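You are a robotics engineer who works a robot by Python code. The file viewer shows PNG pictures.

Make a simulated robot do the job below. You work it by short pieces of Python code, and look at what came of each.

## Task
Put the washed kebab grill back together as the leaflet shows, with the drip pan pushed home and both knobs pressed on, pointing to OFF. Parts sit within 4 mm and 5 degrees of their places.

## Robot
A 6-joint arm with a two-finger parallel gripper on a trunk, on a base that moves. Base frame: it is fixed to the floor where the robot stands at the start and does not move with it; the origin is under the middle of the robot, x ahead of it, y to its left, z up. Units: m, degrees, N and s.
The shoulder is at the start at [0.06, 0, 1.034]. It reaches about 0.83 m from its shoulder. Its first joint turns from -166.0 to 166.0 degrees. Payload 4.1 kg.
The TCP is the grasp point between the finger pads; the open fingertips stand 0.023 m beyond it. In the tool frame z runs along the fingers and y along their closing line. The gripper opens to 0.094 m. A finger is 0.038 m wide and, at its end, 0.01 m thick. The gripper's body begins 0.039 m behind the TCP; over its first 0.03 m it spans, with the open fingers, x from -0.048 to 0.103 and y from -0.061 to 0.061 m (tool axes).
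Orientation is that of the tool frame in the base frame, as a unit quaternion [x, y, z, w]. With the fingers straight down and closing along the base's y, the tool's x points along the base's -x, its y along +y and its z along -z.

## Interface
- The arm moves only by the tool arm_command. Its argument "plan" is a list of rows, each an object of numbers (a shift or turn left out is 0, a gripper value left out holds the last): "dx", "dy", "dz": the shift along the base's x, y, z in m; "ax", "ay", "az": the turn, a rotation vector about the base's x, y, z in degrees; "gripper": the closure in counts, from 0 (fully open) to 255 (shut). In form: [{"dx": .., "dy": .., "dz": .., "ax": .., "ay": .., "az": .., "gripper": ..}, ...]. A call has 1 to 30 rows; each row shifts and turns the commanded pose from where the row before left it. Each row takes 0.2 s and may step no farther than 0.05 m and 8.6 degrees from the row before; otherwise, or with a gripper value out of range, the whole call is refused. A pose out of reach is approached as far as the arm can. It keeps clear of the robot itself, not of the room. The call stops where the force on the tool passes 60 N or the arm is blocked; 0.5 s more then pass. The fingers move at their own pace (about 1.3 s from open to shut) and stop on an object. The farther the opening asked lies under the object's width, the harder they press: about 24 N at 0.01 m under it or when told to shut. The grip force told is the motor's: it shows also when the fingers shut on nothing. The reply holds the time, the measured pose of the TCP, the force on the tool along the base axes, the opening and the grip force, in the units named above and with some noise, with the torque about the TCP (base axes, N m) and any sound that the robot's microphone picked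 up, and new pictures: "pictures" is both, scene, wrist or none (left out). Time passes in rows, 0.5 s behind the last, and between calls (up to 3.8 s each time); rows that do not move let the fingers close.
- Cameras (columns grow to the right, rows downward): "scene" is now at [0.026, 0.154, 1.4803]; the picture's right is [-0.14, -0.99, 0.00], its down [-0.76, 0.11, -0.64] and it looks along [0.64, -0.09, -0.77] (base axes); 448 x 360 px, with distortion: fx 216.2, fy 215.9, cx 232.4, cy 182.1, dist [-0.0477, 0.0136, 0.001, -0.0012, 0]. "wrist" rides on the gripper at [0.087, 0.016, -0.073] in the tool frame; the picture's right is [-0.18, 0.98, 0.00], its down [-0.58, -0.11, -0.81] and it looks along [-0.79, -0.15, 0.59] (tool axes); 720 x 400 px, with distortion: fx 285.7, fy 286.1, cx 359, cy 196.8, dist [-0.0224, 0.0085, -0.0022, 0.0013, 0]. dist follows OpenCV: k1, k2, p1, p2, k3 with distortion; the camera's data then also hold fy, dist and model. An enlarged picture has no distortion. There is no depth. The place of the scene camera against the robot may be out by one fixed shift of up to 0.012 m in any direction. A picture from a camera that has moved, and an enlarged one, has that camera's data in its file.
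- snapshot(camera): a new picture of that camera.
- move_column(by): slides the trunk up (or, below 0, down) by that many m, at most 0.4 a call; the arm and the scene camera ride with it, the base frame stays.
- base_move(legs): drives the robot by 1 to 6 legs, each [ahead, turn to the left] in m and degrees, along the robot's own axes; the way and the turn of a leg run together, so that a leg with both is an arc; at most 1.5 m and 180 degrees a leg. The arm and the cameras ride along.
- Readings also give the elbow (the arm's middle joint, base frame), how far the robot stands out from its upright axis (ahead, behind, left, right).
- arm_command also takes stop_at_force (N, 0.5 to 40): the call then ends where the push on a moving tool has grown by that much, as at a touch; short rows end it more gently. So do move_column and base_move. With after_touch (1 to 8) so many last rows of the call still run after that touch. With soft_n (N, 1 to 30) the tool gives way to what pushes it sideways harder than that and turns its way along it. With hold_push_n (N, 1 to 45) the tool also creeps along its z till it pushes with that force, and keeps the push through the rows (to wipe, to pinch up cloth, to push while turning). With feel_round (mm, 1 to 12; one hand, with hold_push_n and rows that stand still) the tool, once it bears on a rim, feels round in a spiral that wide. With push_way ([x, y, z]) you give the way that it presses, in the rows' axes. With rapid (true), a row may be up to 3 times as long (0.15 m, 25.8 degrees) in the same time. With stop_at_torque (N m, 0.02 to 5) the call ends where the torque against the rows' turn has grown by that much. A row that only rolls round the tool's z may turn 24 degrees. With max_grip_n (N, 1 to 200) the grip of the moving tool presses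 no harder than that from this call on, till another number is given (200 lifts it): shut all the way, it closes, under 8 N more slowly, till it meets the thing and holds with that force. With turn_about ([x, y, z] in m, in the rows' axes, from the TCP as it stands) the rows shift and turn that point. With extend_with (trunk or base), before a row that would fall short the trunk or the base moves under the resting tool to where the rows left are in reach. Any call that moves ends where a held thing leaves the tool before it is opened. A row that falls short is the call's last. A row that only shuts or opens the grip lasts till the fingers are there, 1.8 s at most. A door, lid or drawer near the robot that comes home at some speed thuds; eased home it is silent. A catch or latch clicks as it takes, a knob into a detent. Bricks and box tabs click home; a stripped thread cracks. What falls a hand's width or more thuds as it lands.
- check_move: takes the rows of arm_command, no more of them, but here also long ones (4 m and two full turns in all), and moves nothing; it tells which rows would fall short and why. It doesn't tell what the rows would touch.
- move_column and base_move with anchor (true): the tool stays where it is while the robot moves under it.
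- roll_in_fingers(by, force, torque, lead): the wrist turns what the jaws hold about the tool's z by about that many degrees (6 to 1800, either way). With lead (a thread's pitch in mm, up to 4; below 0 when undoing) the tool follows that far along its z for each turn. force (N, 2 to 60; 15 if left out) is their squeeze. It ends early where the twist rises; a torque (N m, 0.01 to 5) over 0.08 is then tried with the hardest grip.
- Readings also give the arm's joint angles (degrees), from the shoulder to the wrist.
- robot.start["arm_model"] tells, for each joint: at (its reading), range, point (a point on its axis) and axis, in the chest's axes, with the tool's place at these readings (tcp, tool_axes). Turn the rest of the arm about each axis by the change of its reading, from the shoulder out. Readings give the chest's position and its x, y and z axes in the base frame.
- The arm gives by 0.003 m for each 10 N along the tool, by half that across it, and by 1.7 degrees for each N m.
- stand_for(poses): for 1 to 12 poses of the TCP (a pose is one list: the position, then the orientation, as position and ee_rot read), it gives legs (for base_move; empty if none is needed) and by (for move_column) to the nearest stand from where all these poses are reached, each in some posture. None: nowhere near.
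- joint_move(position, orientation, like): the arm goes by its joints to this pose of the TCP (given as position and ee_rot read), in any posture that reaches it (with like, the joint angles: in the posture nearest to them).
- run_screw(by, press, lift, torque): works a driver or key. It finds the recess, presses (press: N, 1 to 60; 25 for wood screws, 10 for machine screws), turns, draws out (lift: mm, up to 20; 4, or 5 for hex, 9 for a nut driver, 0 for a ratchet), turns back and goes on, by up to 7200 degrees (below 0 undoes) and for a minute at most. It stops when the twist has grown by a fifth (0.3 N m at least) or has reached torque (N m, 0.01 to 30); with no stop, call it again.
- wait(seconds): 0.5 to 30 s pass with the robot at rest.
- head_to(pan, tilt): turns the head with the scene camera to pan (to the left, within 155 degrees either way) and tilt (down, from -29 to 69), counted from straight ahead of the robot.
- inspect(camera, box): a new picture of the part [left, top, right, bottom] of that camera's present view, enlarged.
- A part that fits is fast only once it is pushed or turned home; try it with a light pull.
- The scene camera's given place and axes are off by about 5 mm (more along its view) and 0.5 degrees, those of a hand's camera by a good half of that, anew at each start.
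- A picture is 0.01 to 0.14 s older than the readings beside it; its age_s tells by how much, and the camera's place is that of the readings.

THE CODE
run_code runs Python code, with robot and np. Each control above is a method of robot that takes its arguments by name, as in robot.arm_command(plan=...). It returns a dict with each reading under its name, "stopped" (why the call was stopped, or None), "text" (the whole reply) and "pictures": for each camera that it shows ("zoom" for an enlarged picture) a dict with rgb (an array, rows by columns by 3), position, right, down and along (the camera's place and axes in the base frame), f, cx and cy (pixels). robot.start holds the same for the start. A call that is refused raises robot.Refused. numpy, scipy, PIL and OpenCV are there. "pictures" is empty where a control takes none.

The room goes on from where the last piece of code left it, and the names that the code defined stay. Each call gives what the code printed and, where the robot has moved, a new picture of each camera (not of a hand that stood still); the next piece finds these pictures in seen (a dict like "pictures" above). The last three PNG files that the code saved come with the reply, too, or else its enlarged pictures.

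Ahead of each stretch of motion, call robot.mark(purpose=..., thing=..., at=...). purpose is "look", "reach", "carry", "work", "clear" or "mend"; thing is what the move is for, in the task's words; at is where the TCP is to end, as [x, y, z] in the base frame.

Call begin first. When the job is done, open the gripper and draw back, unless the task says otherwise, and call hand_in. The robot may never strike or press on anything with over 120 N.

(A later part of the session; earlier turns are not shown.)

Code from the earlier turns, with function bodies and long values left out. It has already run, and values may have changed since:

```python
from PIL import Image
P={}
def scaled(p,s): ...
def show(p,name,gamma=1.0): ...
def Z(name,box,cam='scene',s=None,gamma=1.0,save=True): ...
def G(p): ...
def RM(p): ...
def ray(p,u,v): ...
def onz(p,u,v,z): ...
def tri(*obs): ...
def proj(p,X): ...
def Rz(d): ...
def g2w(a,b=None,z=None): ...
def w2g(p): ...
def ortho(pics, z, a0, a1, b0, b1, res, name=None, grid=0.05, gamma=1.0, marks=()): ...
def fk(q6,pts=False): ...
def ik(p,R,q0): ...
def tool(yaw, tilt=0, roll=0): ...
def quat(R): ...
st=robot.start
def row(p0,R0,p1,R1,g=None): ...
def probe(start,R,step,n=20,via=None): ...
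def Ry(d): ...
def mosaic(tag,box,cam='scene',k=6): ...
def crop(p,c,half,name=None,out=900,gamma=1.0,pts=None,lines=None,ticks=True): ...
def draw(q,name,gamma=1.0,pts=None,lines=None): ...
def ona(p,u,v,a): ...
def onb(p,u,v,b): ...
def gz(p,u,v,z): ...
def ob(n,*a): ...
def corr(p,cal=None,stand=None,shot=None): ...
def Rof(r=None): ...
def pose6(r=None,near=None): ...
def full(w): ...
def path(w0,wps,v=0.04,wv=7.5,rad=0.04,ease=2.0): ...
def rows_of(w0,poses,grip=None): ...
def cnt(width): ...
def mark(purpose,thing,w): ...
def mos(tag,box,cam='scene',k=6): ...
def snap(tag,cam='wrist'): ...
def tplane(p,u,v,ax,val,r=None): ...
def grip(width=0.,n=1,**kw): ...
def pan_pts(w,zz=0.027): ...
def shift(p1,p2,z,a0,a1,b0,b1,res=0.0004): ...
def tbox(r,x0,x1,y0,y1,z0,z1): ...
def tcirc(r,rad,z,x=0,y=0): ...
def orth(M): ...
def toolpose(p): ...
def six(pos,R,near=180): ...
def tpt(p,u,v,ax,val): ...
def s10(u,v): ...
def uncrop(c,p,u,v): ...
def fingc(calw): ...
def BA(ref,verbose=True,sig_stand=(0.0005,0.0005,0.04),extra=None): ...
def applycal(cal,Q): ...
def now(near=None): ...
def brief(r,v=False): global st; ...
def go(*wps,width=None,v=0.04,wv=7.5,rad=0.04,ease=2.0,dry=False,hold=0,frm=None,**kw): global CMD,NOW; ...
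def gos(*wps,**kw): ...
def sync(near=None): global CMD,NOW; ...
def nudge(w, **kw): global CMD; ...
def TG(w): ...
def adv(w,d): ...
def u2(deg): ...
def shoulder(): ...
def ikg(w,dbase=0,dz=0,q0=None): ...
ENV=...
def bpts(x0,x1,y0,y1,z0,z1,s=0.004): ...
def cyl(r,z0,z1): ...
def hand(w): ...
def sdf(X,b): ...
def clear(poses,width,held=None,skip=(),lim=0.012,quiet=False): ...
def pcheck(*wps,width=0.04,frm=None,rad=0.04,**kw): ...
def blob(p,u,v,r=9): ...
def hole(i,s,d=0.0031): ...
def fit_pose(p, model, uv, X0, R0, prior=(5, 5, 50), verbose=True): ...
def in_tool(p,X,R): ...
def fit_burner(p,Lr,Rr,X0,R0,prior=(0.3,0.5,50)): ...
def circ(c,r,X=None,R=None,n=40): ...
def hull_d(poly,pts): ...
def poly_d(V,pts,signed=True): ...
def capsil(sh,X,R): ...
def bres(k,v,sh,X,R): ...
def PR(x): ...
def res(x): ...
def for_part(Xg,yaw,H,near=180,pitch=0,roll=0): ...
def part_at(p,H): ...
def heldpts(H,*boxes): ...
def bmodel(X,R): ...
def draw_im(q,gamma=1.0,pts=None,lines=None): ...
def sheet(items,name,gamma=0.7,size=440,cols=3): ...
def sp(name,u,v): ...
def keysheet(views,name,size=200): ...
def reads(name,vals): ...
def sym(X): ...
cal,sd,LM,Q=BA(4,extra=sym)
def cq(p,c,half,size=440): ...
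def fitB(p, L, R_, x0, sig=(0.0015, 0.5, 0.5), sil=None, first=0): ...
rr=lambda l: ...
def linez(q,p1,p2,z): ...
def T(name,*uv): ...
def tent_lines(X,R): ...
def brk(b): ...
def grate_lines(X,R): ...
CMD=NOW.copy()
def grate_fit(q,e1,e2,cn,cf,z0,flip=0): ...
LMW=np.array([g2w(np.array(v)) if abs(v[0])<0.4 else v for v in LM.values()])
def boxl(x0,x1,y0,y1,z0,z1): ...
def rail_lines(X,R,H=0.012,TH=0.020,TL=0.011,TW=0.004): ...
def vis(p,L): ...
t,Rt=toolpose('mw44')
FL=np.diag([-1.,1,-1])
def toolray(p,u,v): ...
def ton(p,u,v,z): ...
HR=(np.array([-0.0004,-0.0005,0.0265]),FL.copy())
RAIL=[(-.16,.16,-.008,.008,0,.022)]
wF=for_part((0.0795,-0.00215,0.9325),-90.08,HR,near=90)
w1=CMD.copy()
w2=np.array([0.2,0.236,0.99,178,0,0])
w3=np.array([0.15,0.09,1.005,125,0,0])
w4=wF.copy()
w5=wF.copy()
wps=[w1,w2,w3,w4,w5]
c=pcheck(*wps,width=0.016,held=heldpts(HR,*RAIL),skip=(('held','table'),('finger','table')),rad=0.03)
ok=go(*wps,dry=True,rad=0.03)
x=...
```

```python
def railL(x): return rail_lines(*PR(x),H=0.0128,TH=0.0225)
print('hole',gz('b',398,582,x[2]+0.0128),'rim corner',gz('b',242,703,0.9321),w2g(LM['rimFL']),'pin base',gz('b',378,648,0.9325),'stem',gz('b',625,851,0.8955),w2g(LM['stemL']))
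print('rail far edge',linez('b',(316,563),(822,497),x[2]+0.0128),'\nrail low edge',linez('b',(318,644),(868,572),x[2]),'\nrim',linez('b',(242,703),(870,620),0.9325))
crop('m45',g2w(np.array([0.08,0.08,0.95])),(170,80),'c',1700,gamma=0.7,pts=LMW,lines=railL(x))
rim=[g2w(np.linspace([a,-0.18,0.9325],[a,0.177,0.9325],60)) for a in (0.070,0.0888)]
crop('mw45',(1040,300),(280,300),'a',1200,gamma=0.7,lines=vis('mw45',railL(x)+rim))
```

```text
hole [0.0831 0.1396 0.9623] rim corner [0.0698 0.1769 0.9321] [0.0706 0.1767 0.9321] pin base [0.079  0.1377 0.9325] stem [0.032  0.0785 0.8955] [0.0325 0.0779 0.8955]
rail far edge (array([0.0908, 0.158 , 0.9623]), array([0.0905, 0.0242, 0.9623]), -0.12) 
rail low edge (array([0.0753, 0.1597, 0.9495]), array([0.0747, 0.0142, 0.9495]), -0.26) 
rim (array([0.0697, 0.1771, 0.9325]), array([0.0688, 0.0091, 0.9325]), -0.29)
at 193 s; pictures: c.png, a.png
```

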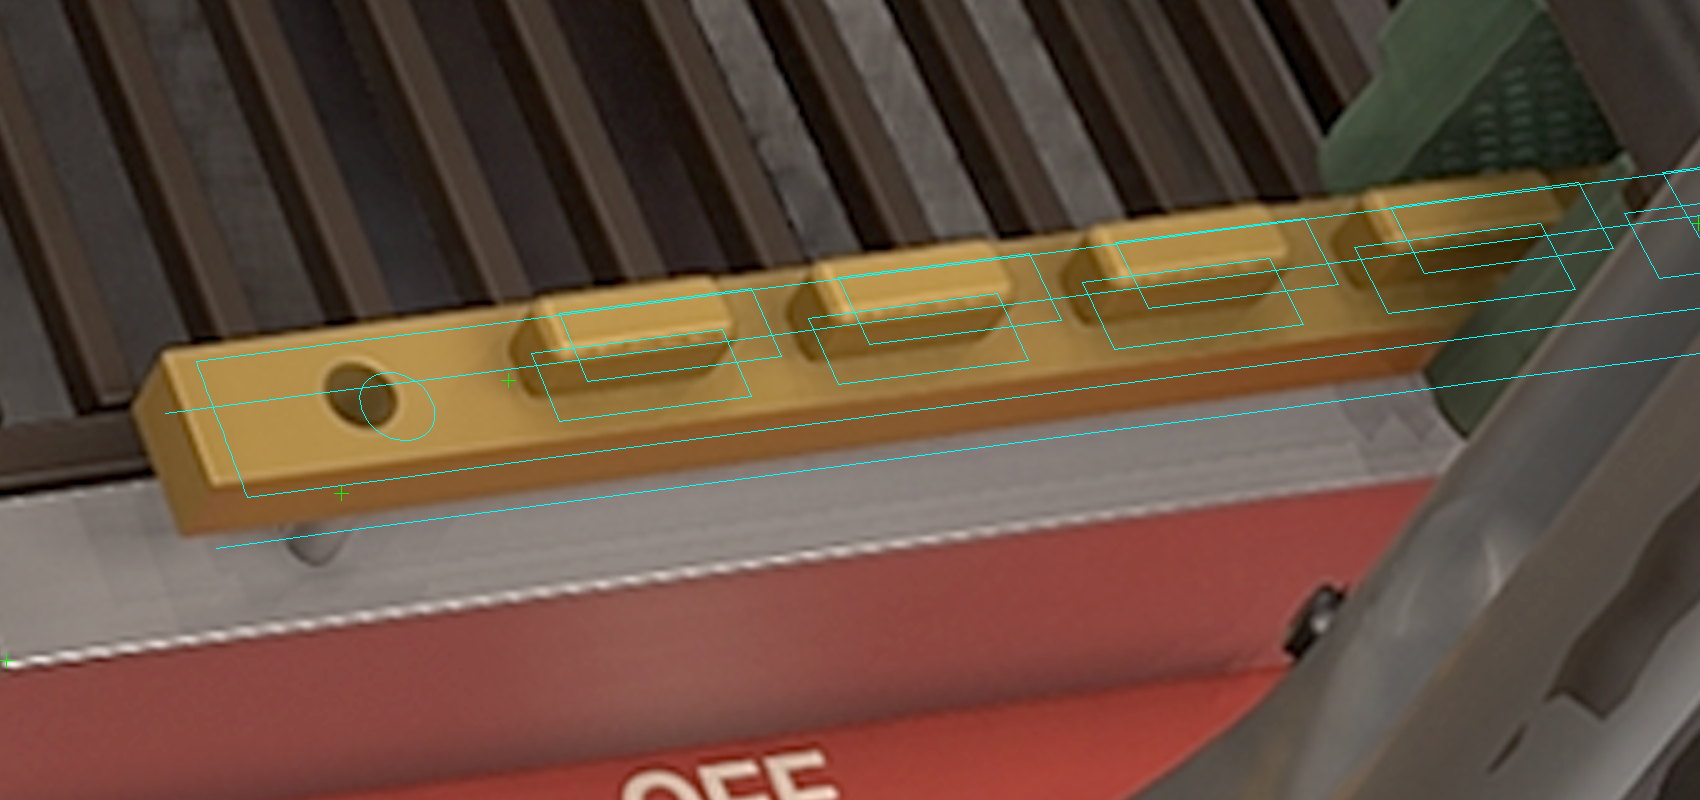

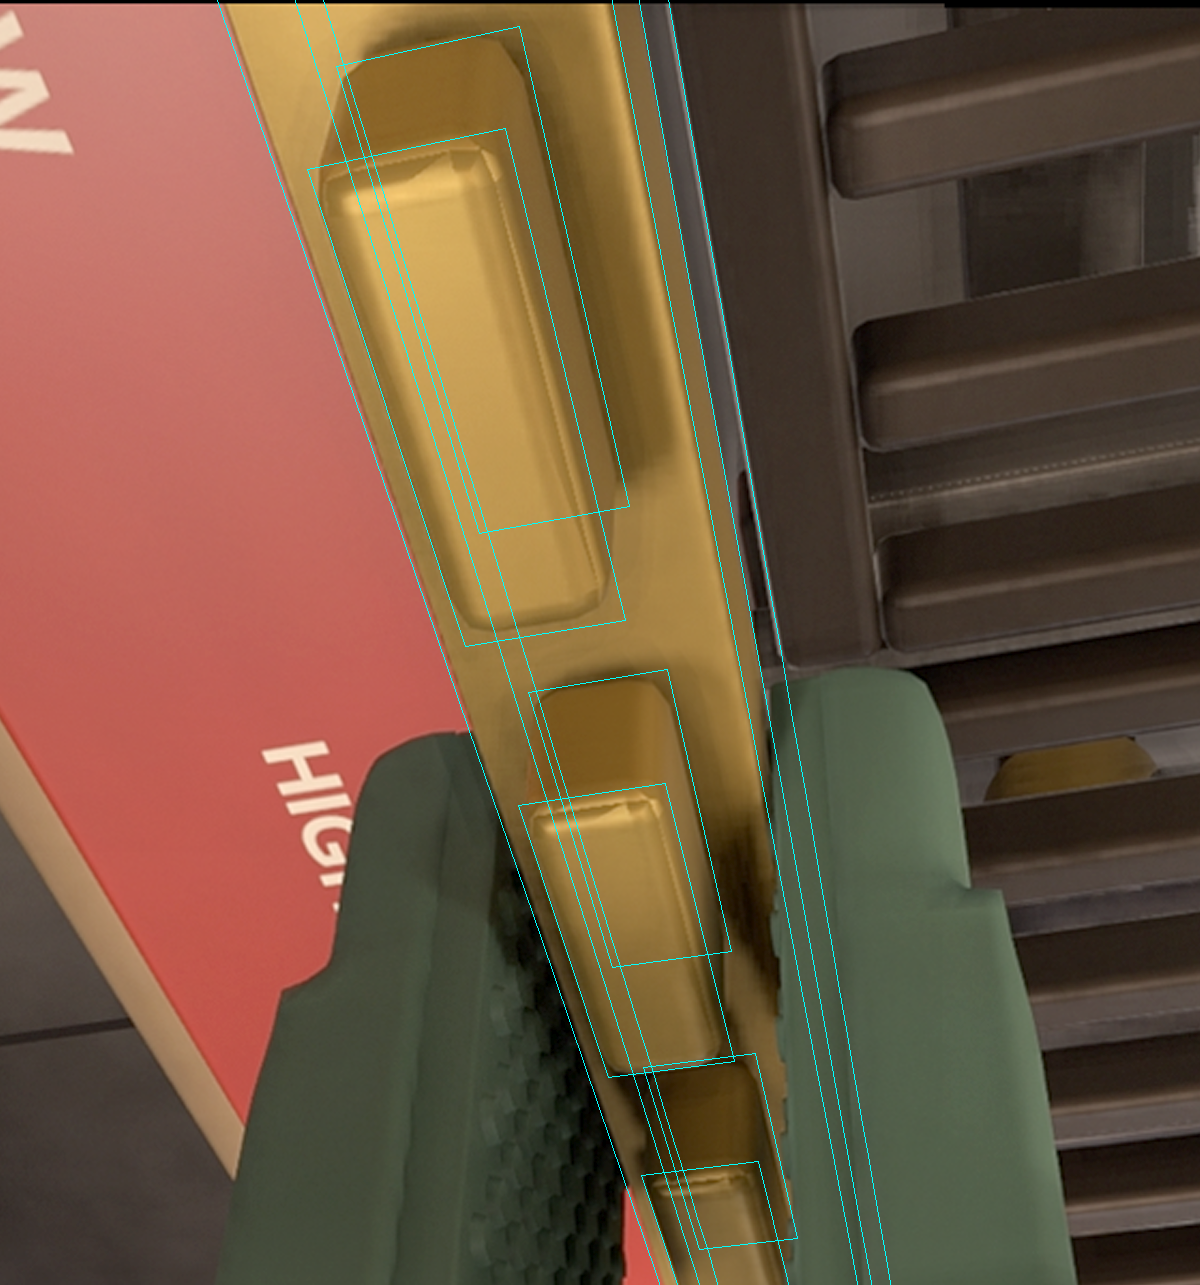

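```python
print([k for k in P if k.startswith('m')])
A=ortho(['mw45'],0.9285,0.085,0.26,-0.06,0.06,0.0002,grid=0,gamma=0.6)
B=ortho(['m45'],0.9285,0.085,0.26,-0.06,0.06,0.0002,grid=0,gamma=0.6)
Image.fromarray(np.hstack([A,B])).save('a.png')
A=ortho(['mw45'],0.880,-0.01,0.07,-0.08,0.06,0.0002,grid=0,gamma=0.8)
B=ortho(['m3'],0.880,-0.01,0.07,-0.08,0.06,0.0002,grid=0,gamma=0.8)
C=ortho(['m10'],0.880,-0.01,0.07,-0.08,0.06,0.0002,grid=0,gamma=0.8)
Image.fromarray(np.vstack([A,B,C])).save('d.png')
```

```text
['m0', 'mw0', 'm1', 'mw1', 'm2', 'mw2', 'mw3', 'mw4', 'm3', 'm4', 'mw6', 'm5', 'm6', 'mw7', 'm7', 'mw8', 'mw9', 'm8', 'mw10', 'm9', 'mw11', 'm10', 'mw12', 'm11', 'mw13', 'm12', 'mw14', 'm13', 'mw15', 'mw16', 'mw17', 'mw18', 'mw18b', 'm14', 'mw19', 'm15', 'mw20', 'm16', 'mw21', 'm17', 'mw22', 'm18', 'mw23', 'm19', 'mw24', 'mw25', 'm20', 'mw26', 'mw27', 'm21', 'mw28', 'm22', 'mw29', 'mw30', 'm23', 'mw31', 'mw32', 'm24', 'mw33', 'm25', 'm26', 'mw34', 'm27', 'mw35', 'mw36', 'm28', 'mw37', 'm29', 'mw38', 'm30', 'mw39', 'm40', 'm41', 'mw41', 'm42', 'mw43', 'm43', 'mw44', 'm44', 'mw45', 'm45']
at 193 s; pictures: a.png, d.png
```

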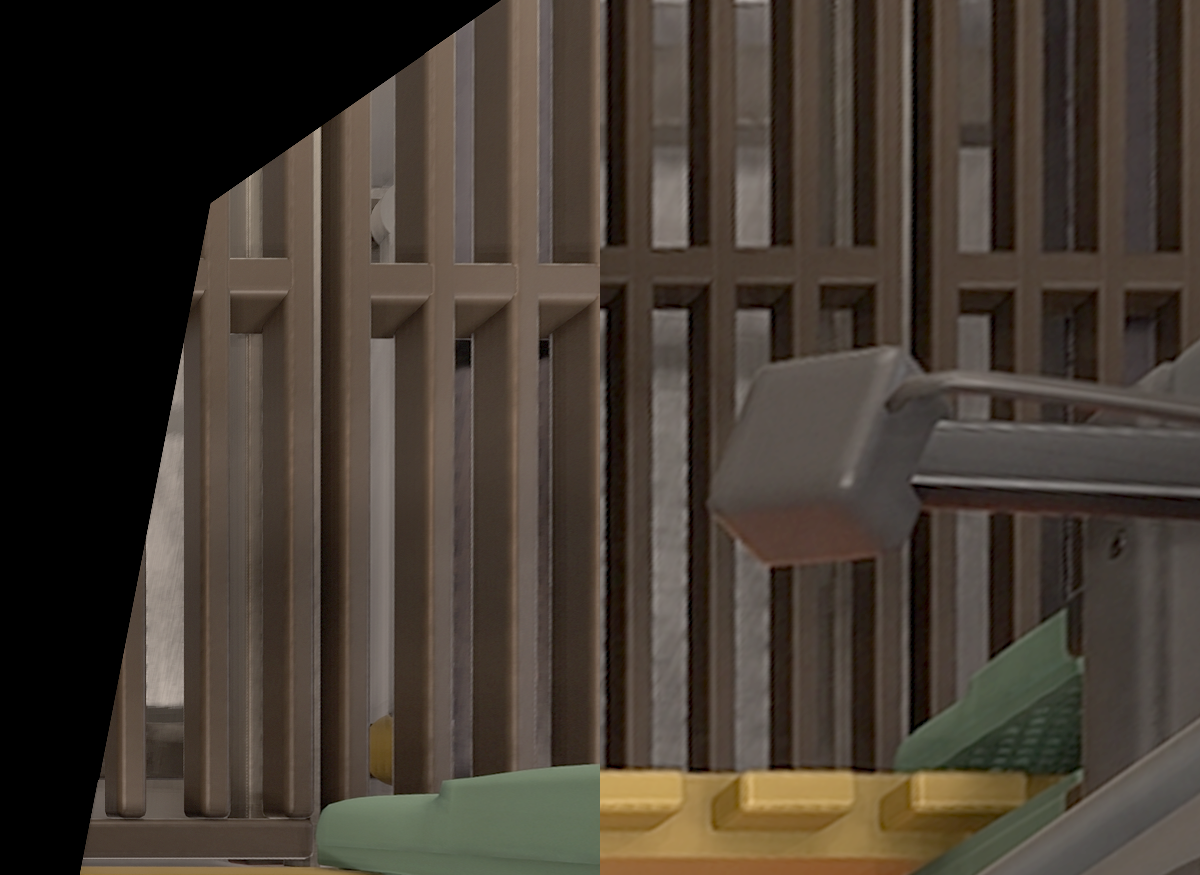

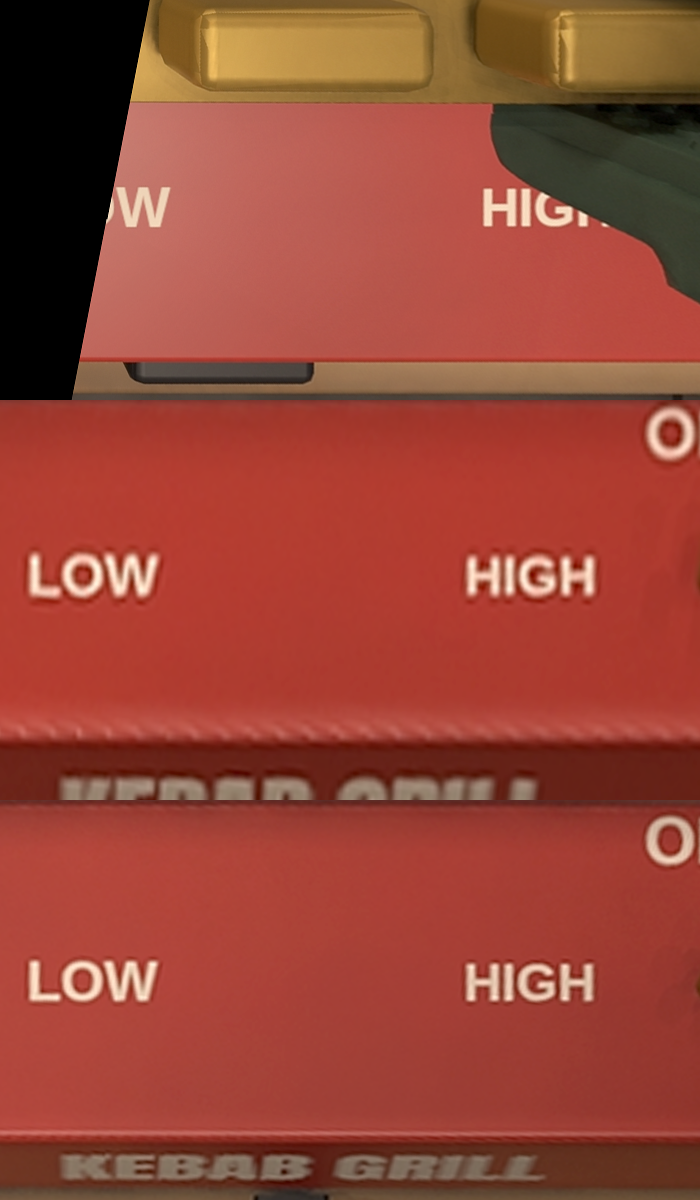

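```python
w=CMD.copy(); w[0]-=0.0039; w[1]-=0.0017; w[2]-=0.0035
r=go(w,v=0.003,ease=0,hold=2,stop_at_force=4)
def railcheck(tag,HRx,box,c):
    mos('mw'+tag,[200,0,520,260],'wrist',3); mos('m'+tag,box,'scene')
    x=part_at('mw'+tag,HRx); print(x)
    crop('m'+tag,g2w(np.array(c)),(170,80),'c',1700,gamma=0.7,pts=LMW)
    crop('mw'+tag,(P['mw'+tag]['cx']-40,P['mw'+tag]['cy']-300),(400,300),'a',1200,gamma=0.7)
    return x
x=railcheck('46',HR,[280,215,355,270],[0.08,0.08,0.95])
```

```text
t 193.9 | F [0.1, 0.0, -4.5] T [0.01, 0.0, 0.01] open 0.0158 grip 23.7 | base [-0.2099  0.2686] h -0.1 z 1.143 q [50.5, 22.2, 126.9, 0.3, 30.8, 39.6]
   >> mean force: [-0.18, 0.36, -3.41]
   >> stops so far: 1, the hardest at 68 N
   at [ 0.0758 -0.0036  0.973  89.7524  0.0331 -0.1517] err mm [-0.3 -0.1  1. ]
[  0.0754  -0.004    0.9465 -90.2476   0.0331   0.1517]
at 194 s; pictures: scene, wrist, c.png, a.png
```

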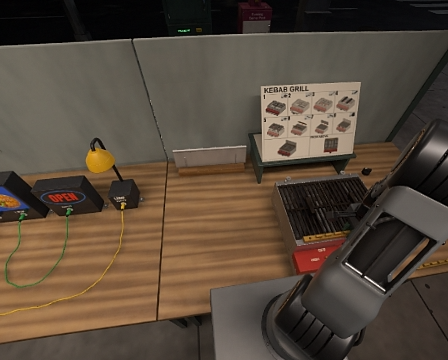

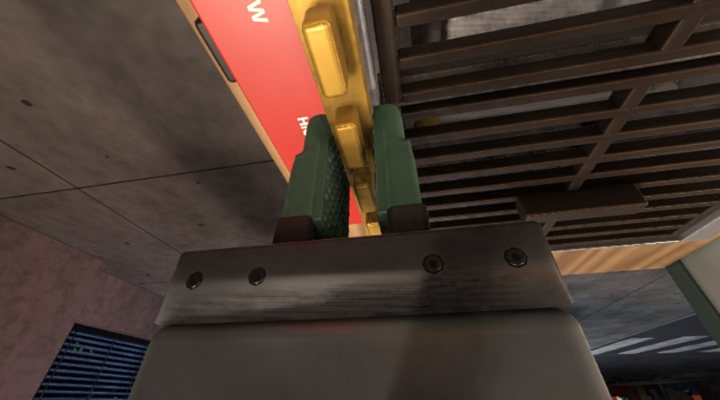

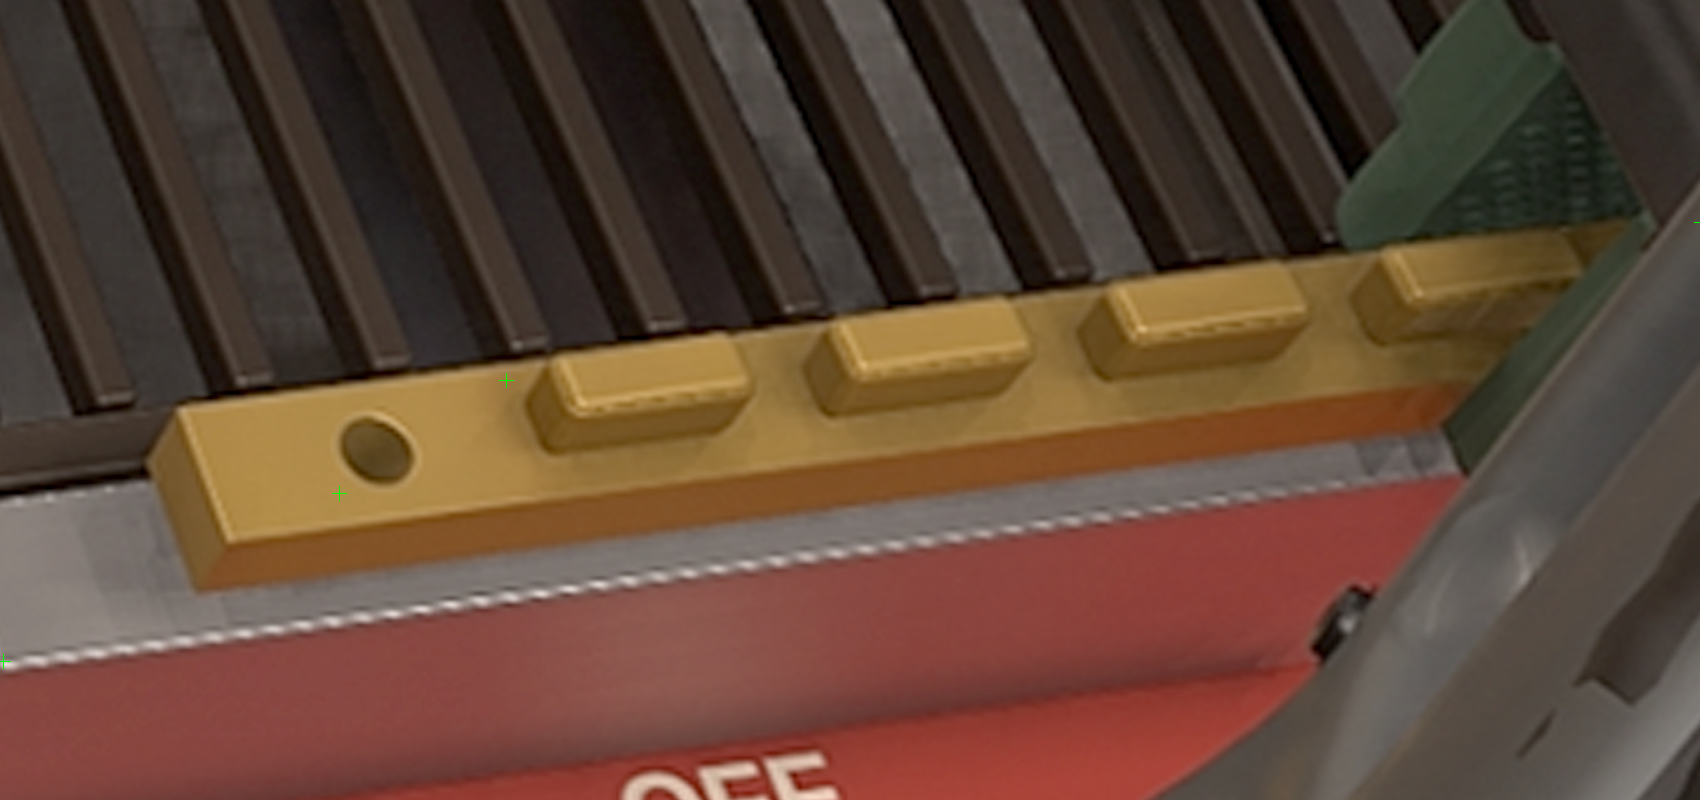

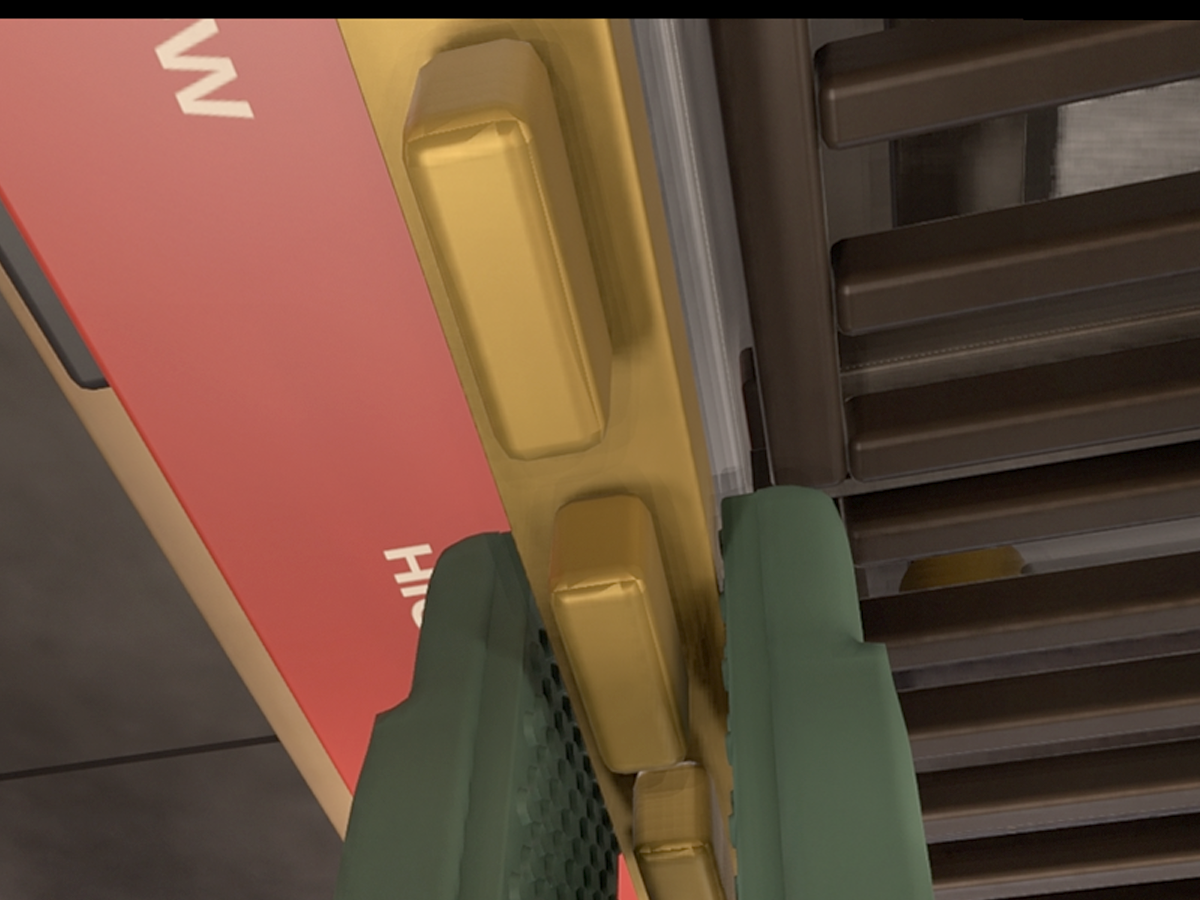

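```python
print('hole',gz('c',378,449,x[2]+0.0128),'pin (this view) 0.0790 0.1379')
print('rail near top edge',linez('c',(229,543),(1460,380),x[2]+0.0128),'\nrail low edge',linez('c',(200,592),(1440,427),x[2]),'\nrim',linez('c',(5,666),(1455,475),0.9325))
A=ortho(['mw46'],0.9325,0.07,0.11,-0.03,0.06,0.0001,grid=0.005,gamma=0.6,name='a')
```

```text
hole [0.0778 0.1385 0.9593] pin (this view) 0.0790 0.1379
rail near top edge (array([0.0697, 0.1585, 0.9593]), array([0.0692, 0.0175, 0.9593]), -0.19) 
rail low edge (array([0.0698, 0.1582, 0.9465]), array([0.0693, 0.0141, 0.9465]), -0.19) 
rim (array([0.0699, 0.1768, 0.9325]), array([0.069 , 0.0063, 0.9325]), -0.31)
at 194 s; pictures: a.png
```

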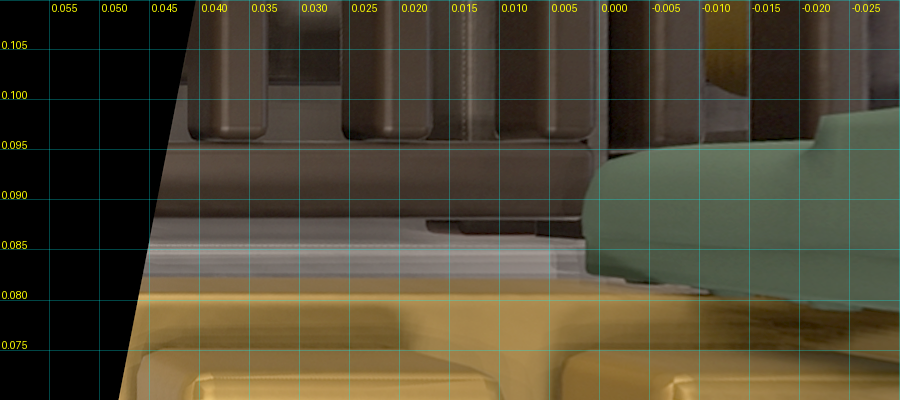

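```python
w=CMD.copy(); w[0]+=0.0007; w[1]-=0.0004; w[2]-=0.002
w2=w.copy(); w2[2]-=0.0135
r=go(w,w2,v=0.002,ease=0,rad=0.001,stop_at_force=4.5)
x=railcheck('47',HR,[280,215,355,270],[0.08,0.08,0.95])
```

```text
t 195.1 | F [-0.4, 3.8, -2.3] T [-0.04, -0.01, 0.0] open 0.0158 grip 23.9 | base [-0.2099  0.2686] h -0.1 z 1.143 q [50.5, 22.9, 126.8, 0.3, 30.4, 39.6]
   >> stops so far: 1, the hardest at 68 N
   >> stopped in row 3: the force on the tool changed by as much as was asked; the commanded pose now lies on the row's line, as far along as the tool got
   at [ 0.0769 -0.0048  0.9681 89.7911 -0.0046 -0.1101] err mm [ 0.1 -0.9 11.6]
[  0.0764  -0.0052   0.9416 -90.2089  -0.0046   0.1101]
at 195 s; pictures: scene, wrist, c.png, a.png
```

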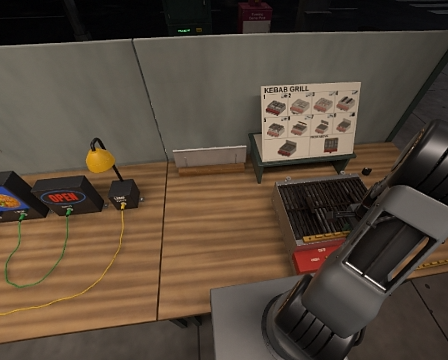

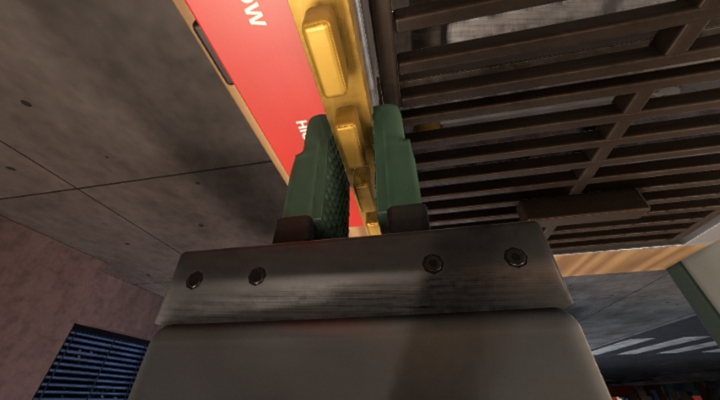

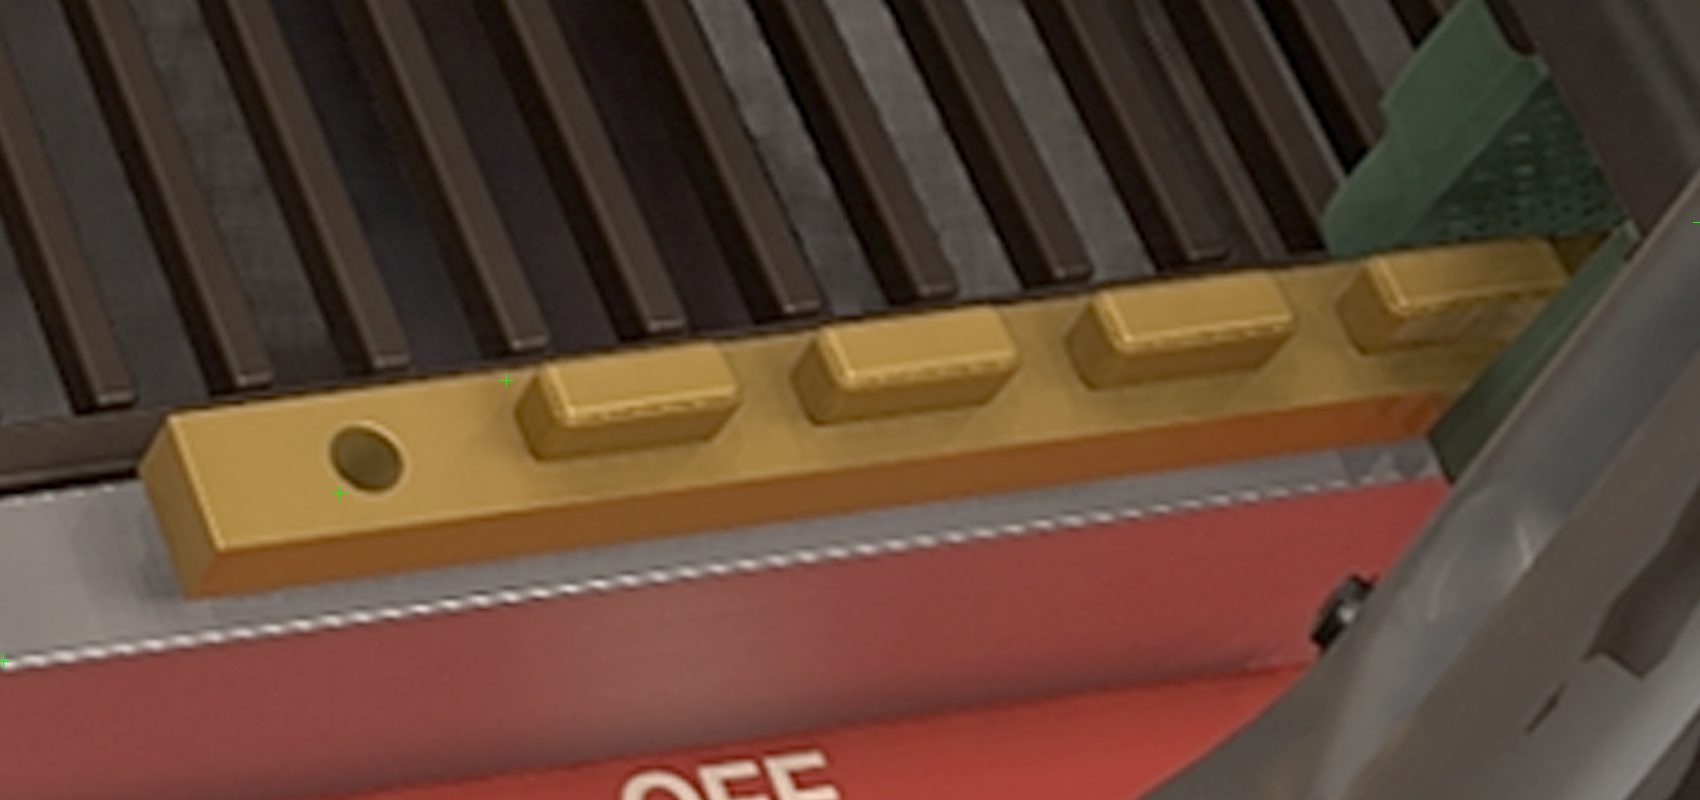

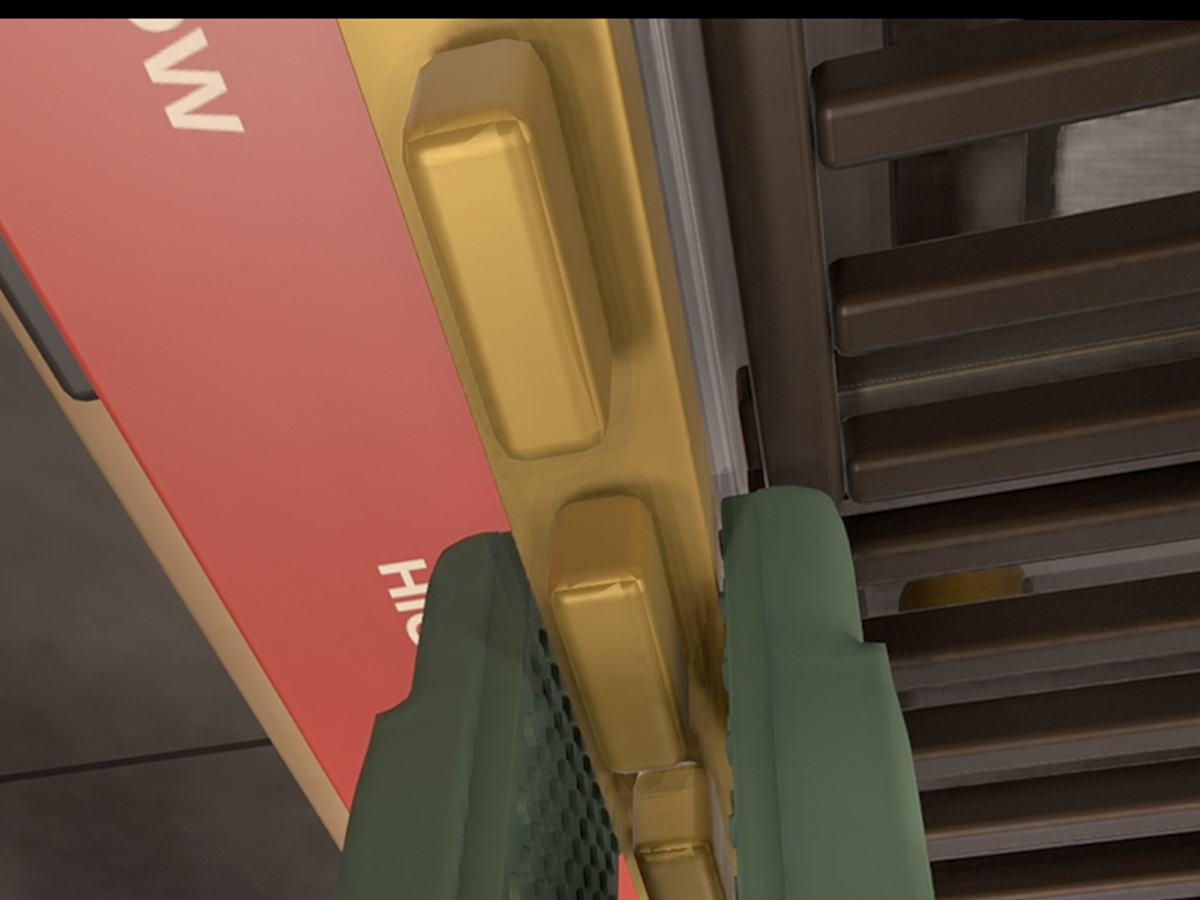

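```python
print('hole',gz('c',367,459,x[2]+0.0128))
w=CMD.copy(); w[1]+=0.0010; w[2]-=0.0015
w2=w.copy(); w2[2]-=0.0105
r=go(w,w2,v=0.002,ease=0,rad=0.001,stop_at_force=7)
x=railcheck('48',HR,[280,215,355,270],[0.08,0.08,0.95])
```

```text
hole [0.0789 0.1379 0.9544]
t 197.1 | F [0.1, 0.2, -3.4] T [-0.02, 0.0, 0.0] open 0.0158 grip 24.4 | base [-0.2099  0.2686] h -0.1 z 1.143 q [50.4, 23.9, 126.7, 0.3, 29.4, 39.7]
   >> stops so far: 1, the hardest at 68 N
   >> stopped in row 7: the force on the tool changed by as much as was asked; the commanded pose now lies on the row's line, as far along as the tool got
   at [ 0.0775 -0.0038  0.9613 89.7202  0.1516 -0.1233] err mm [ 0.6 -0.1  5.3]
[  0.077   -0.0042   0.9348 -90.2798   0.1516   0.1233]
at 197 s; pictures: scene, wrist, c.png, a.png
```

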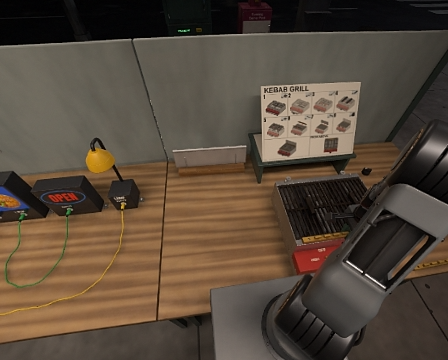

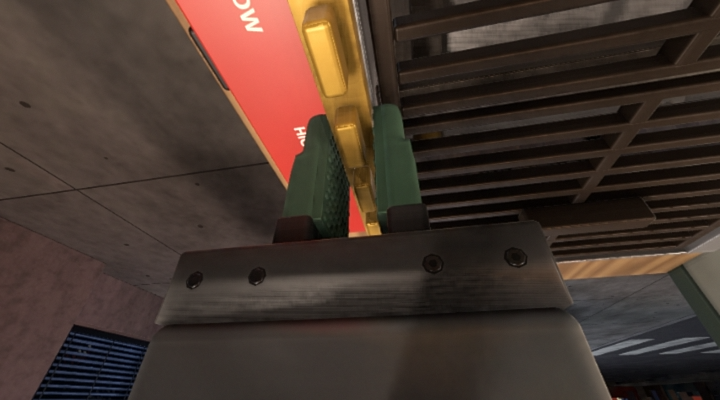

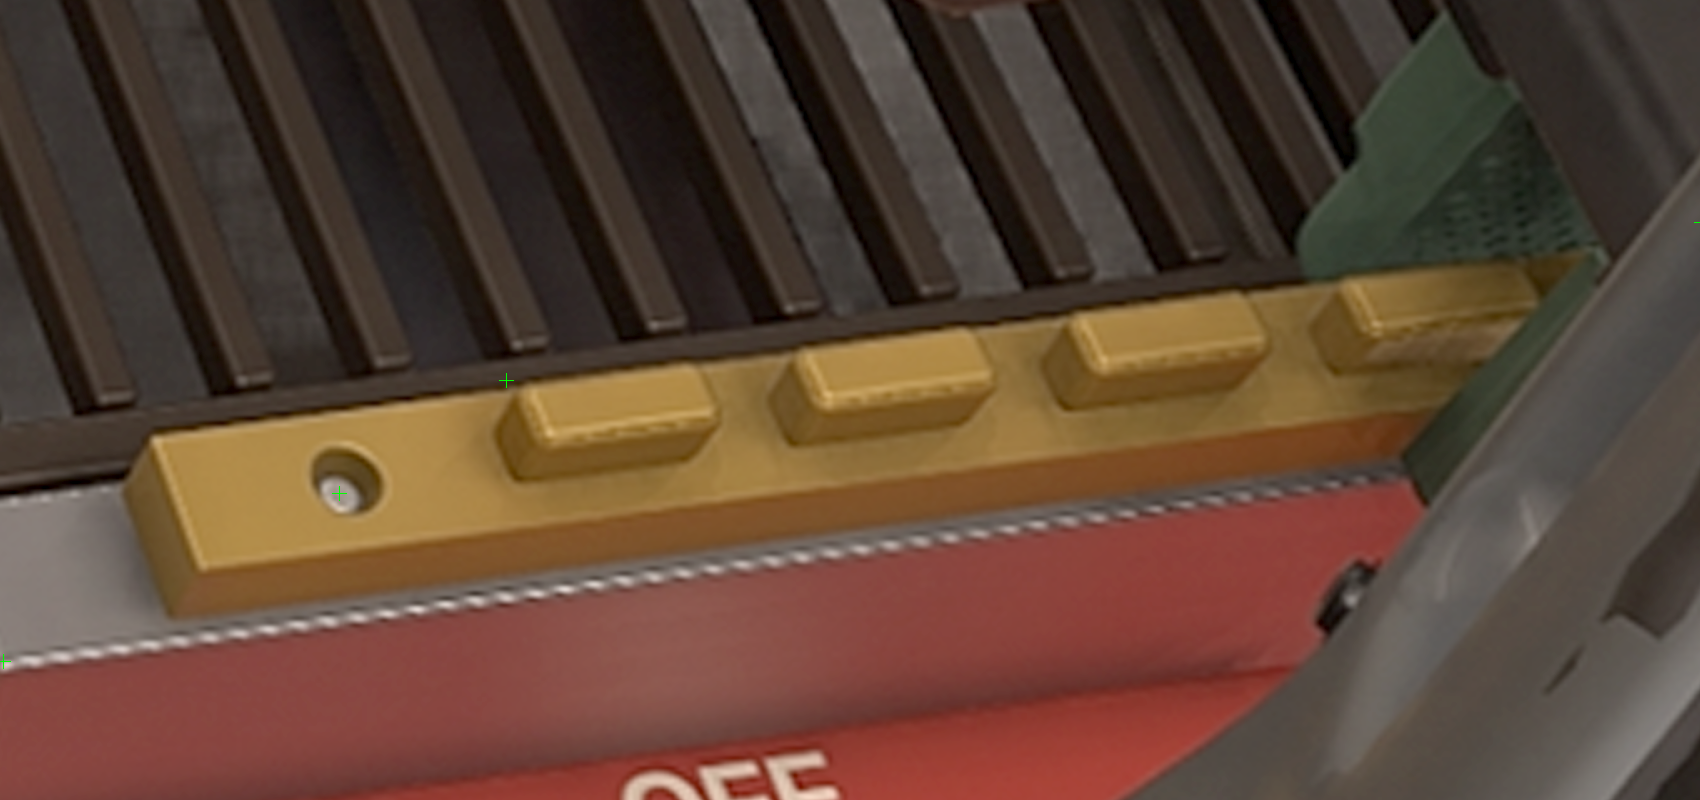

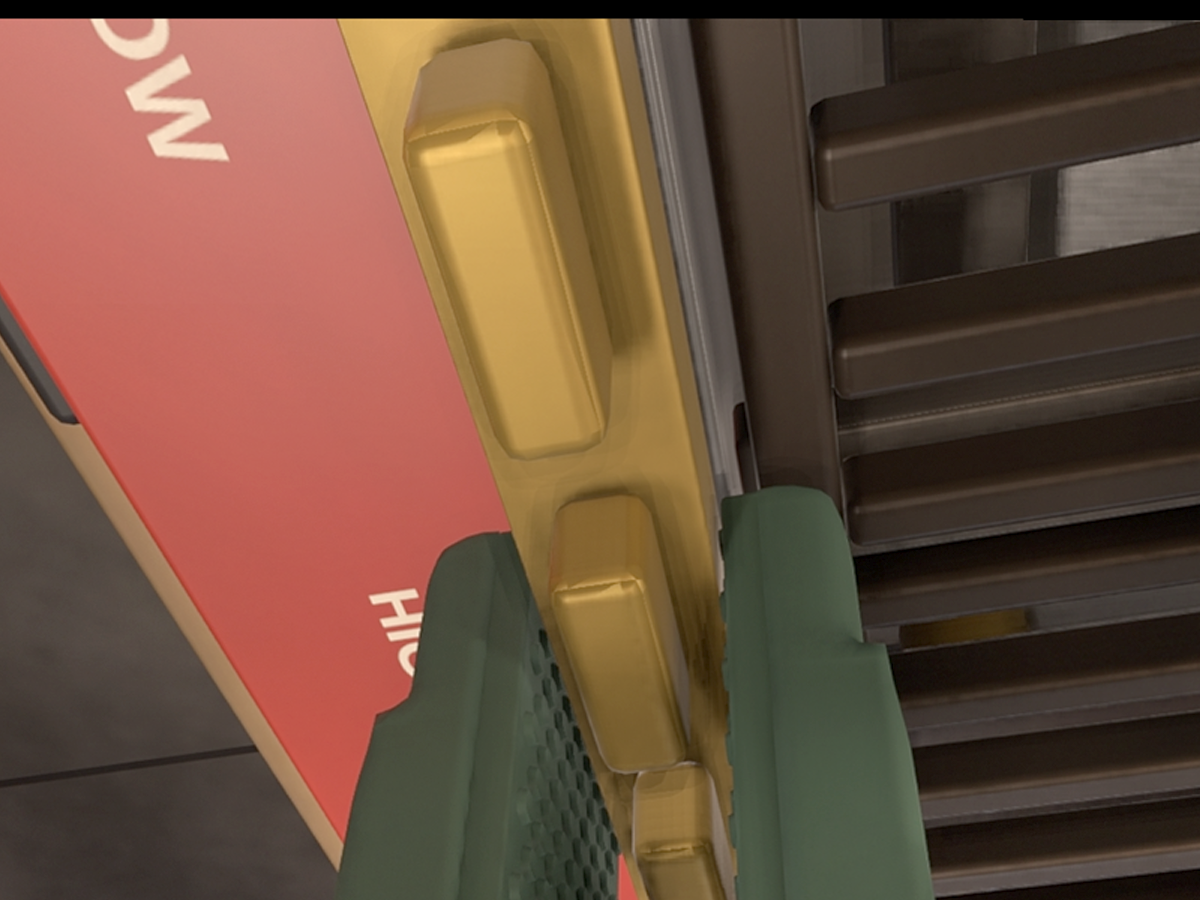

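```python
print(st['text'])
for yaw,tl in ((90.8,20),(90.8,25),(90.8,30),(90.8,-25),(268,35),(268,-30),(268,-35),(268,-40)):
    w=[-0.0277,-0.425,0.8245,yaw,tl,0]; T_=TG(full(w))
    print(yaw,tl,'z axis',T_[2].round(2),ikg(w),ikg(w,dz=-0.05))
```

```text
clock: 197.1
position: [0.6204, -0.1625, 0.9614]
ee_rot: [0.638, 0.77, 0.001, 0.001]
contact_force: [0.1, 0.2, -3.4]
wrist_torque: [-0.02, 0.0, 0.0]
opening: 0.0158
grip_force: 24.4
joint angles: [50.4, 23.9, 0.0, 126.7, 0.3, 29.4, 39.7]
elbow: [0.4673, -0.0376, 1.4175]
joints allow a turn about the tool's z of: [130.0, -210.0]
trunk travel left (down, up): [-0.574, 0.016]
robot x, y, heading: [0.2865, 0.0508, 10.8]
stands out: [0.344, 0.256, 0.276, 0.332]
chest position: [0.286, 0.0513, 1.143]
chest axes: [[0.9816, 0.1909, -0.0001], [-0.1909, 0.9816, 0.0001], [0.0001, -0.0001, 1.0]]
head pan, tilt: [-8.2, 50.0]
stops so far: 1, the hardest at 68 N
stopped in row 7: the force on the tool changed by as much as was asked; the commanded pose now lies on the row's line, as far along as the tool got
90.8 20 z axis [-0.    0.34 -0.94] (array([80.8151, 94.6559, 12.7571,  3.0053, 74.4452,  8.0824]), np.float64(0.09515316242544426)) (array([80.8311, 90.7091, 12.7603,  3.009 , 79.4299,  8.2754]), np.float64(0.08906795147838674))
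90.8 25 z axis [-0.01  0.42 -0.91] (array([80.989 , 94.5725, 12.7582,  3.6793, 77.2648,  7.9857]), np.float64(0.10653212982510574)) (array([81.0098, 90.6839, 12.7595,  3.7047, 82.2205,  8.22  ]), np.float64(0.1004947529640381))
90.8 30 z axis [-0.01  0.5  -0.87] (array([81.1627, 94.5246, 12.758 ,  4.3474, 80.0607,  7.9527]), np.float64(0.11794751307412986)) (array([81.1888, 90.6938, 12.7582,  4.4018, 84.9996,  8.2293]), np.float64(0.11192908257477914))
90.8 -25 z axis [ 0.01 -0.42 -0.91] (array([79.0031, 92.5438, 22.1753, -6.6279, 40.8157, 14.3767]), np.float64(5.908528003954915e-11)) (array([79.0034, 81.4171, 35.2433, -6.9019, 38.8878, 14.7334]), np.float64(3.788490439901701e-11))
268 35 z axis [-0.02 -0.57 -0.82] (array([  78.0917,   83.6585,   42.9716,  -23.1113,   20.7049, -146.6854]), np.float64(1.9866673568943757e-10)) (array([  78.0921,   75.4593,   50.1622,  -22.1093,   21.6358, -147.7601]), np.float64(2.0854735618767126e-08))
268 -30 z axis [ 0.02  0.5  -0.87] (array([  81.4838,   94.5537,   12.7582,    5.6521,   79.937 , -169.6332]), np.float64(0.1174182049624929)) (array([  81.5176,   90.7218,   12.7585,    5.7215,   84.8723, -169.2753]), np.float64(0.11138110557666714))
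268 -35 z axis [ 0.02  0.57 -0.82] (array([  81.7108,   94.5473,   12.7591,    6.5261,   82.7022, -169.5991]), np.float64(0.12876420561721127)) (array([  81.752 ,   90.7741,   12.7589,    6.6428,   87.631 , -169.1804]), np.float64(0.12271257269424268))
268 -40 z axis [ 0.02  0.64 -0.77] (array([  81.9407,   94.5775,   12.7575,    7.4195,   85.4659, -169.4748]), np.float64(0.14010999169556312)) (array([  81.9907,   90.8624,   12.7607,    7.5946,   90.3988, -168.9976]), np.float64(0.13401445028734918))
at 197 s; pictures: none, as the robot has not moved
```

```python
q=crop('mw43',(1080,400),(1100,420),None,1800)
def tony(p,u,v,y):
    o,d=toolray(p,u,v); return o+d*(y-o[1])/d[1]
for uv in ((758,307),(790,365),(820,440),(808,560),(720,420),(690,545),(735,600)): print(uv,(tony(q,*uv,-0.0215)*1000).round(1))
crop('mw43',(930,560),(170,200),'a',900,gamma=0.5)
mos('m49',[385,245,448,285],'scene')
ortho(['m49'],0.8114,-0.06,0.0,-0.60,-0.26,0.0002,name='b',grid=0.02)
```

```text
(758, 307) [ 17.9 -21.5  22.4]
(790, 365) [  1.5 -21.5  25.5]
(820, 440) [-19.4 -21.5  24.4]
(808, 560) [-18.8 -21.5  -5.7]
(720, 420) [ 22.5 -21.5  -7.5]
(690, 545) [ 23.3 -21.5 -28.3]
(735, 600) [  9.  -21.5 -28.3]
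at 197 s; pictures: a.png, b.png
```

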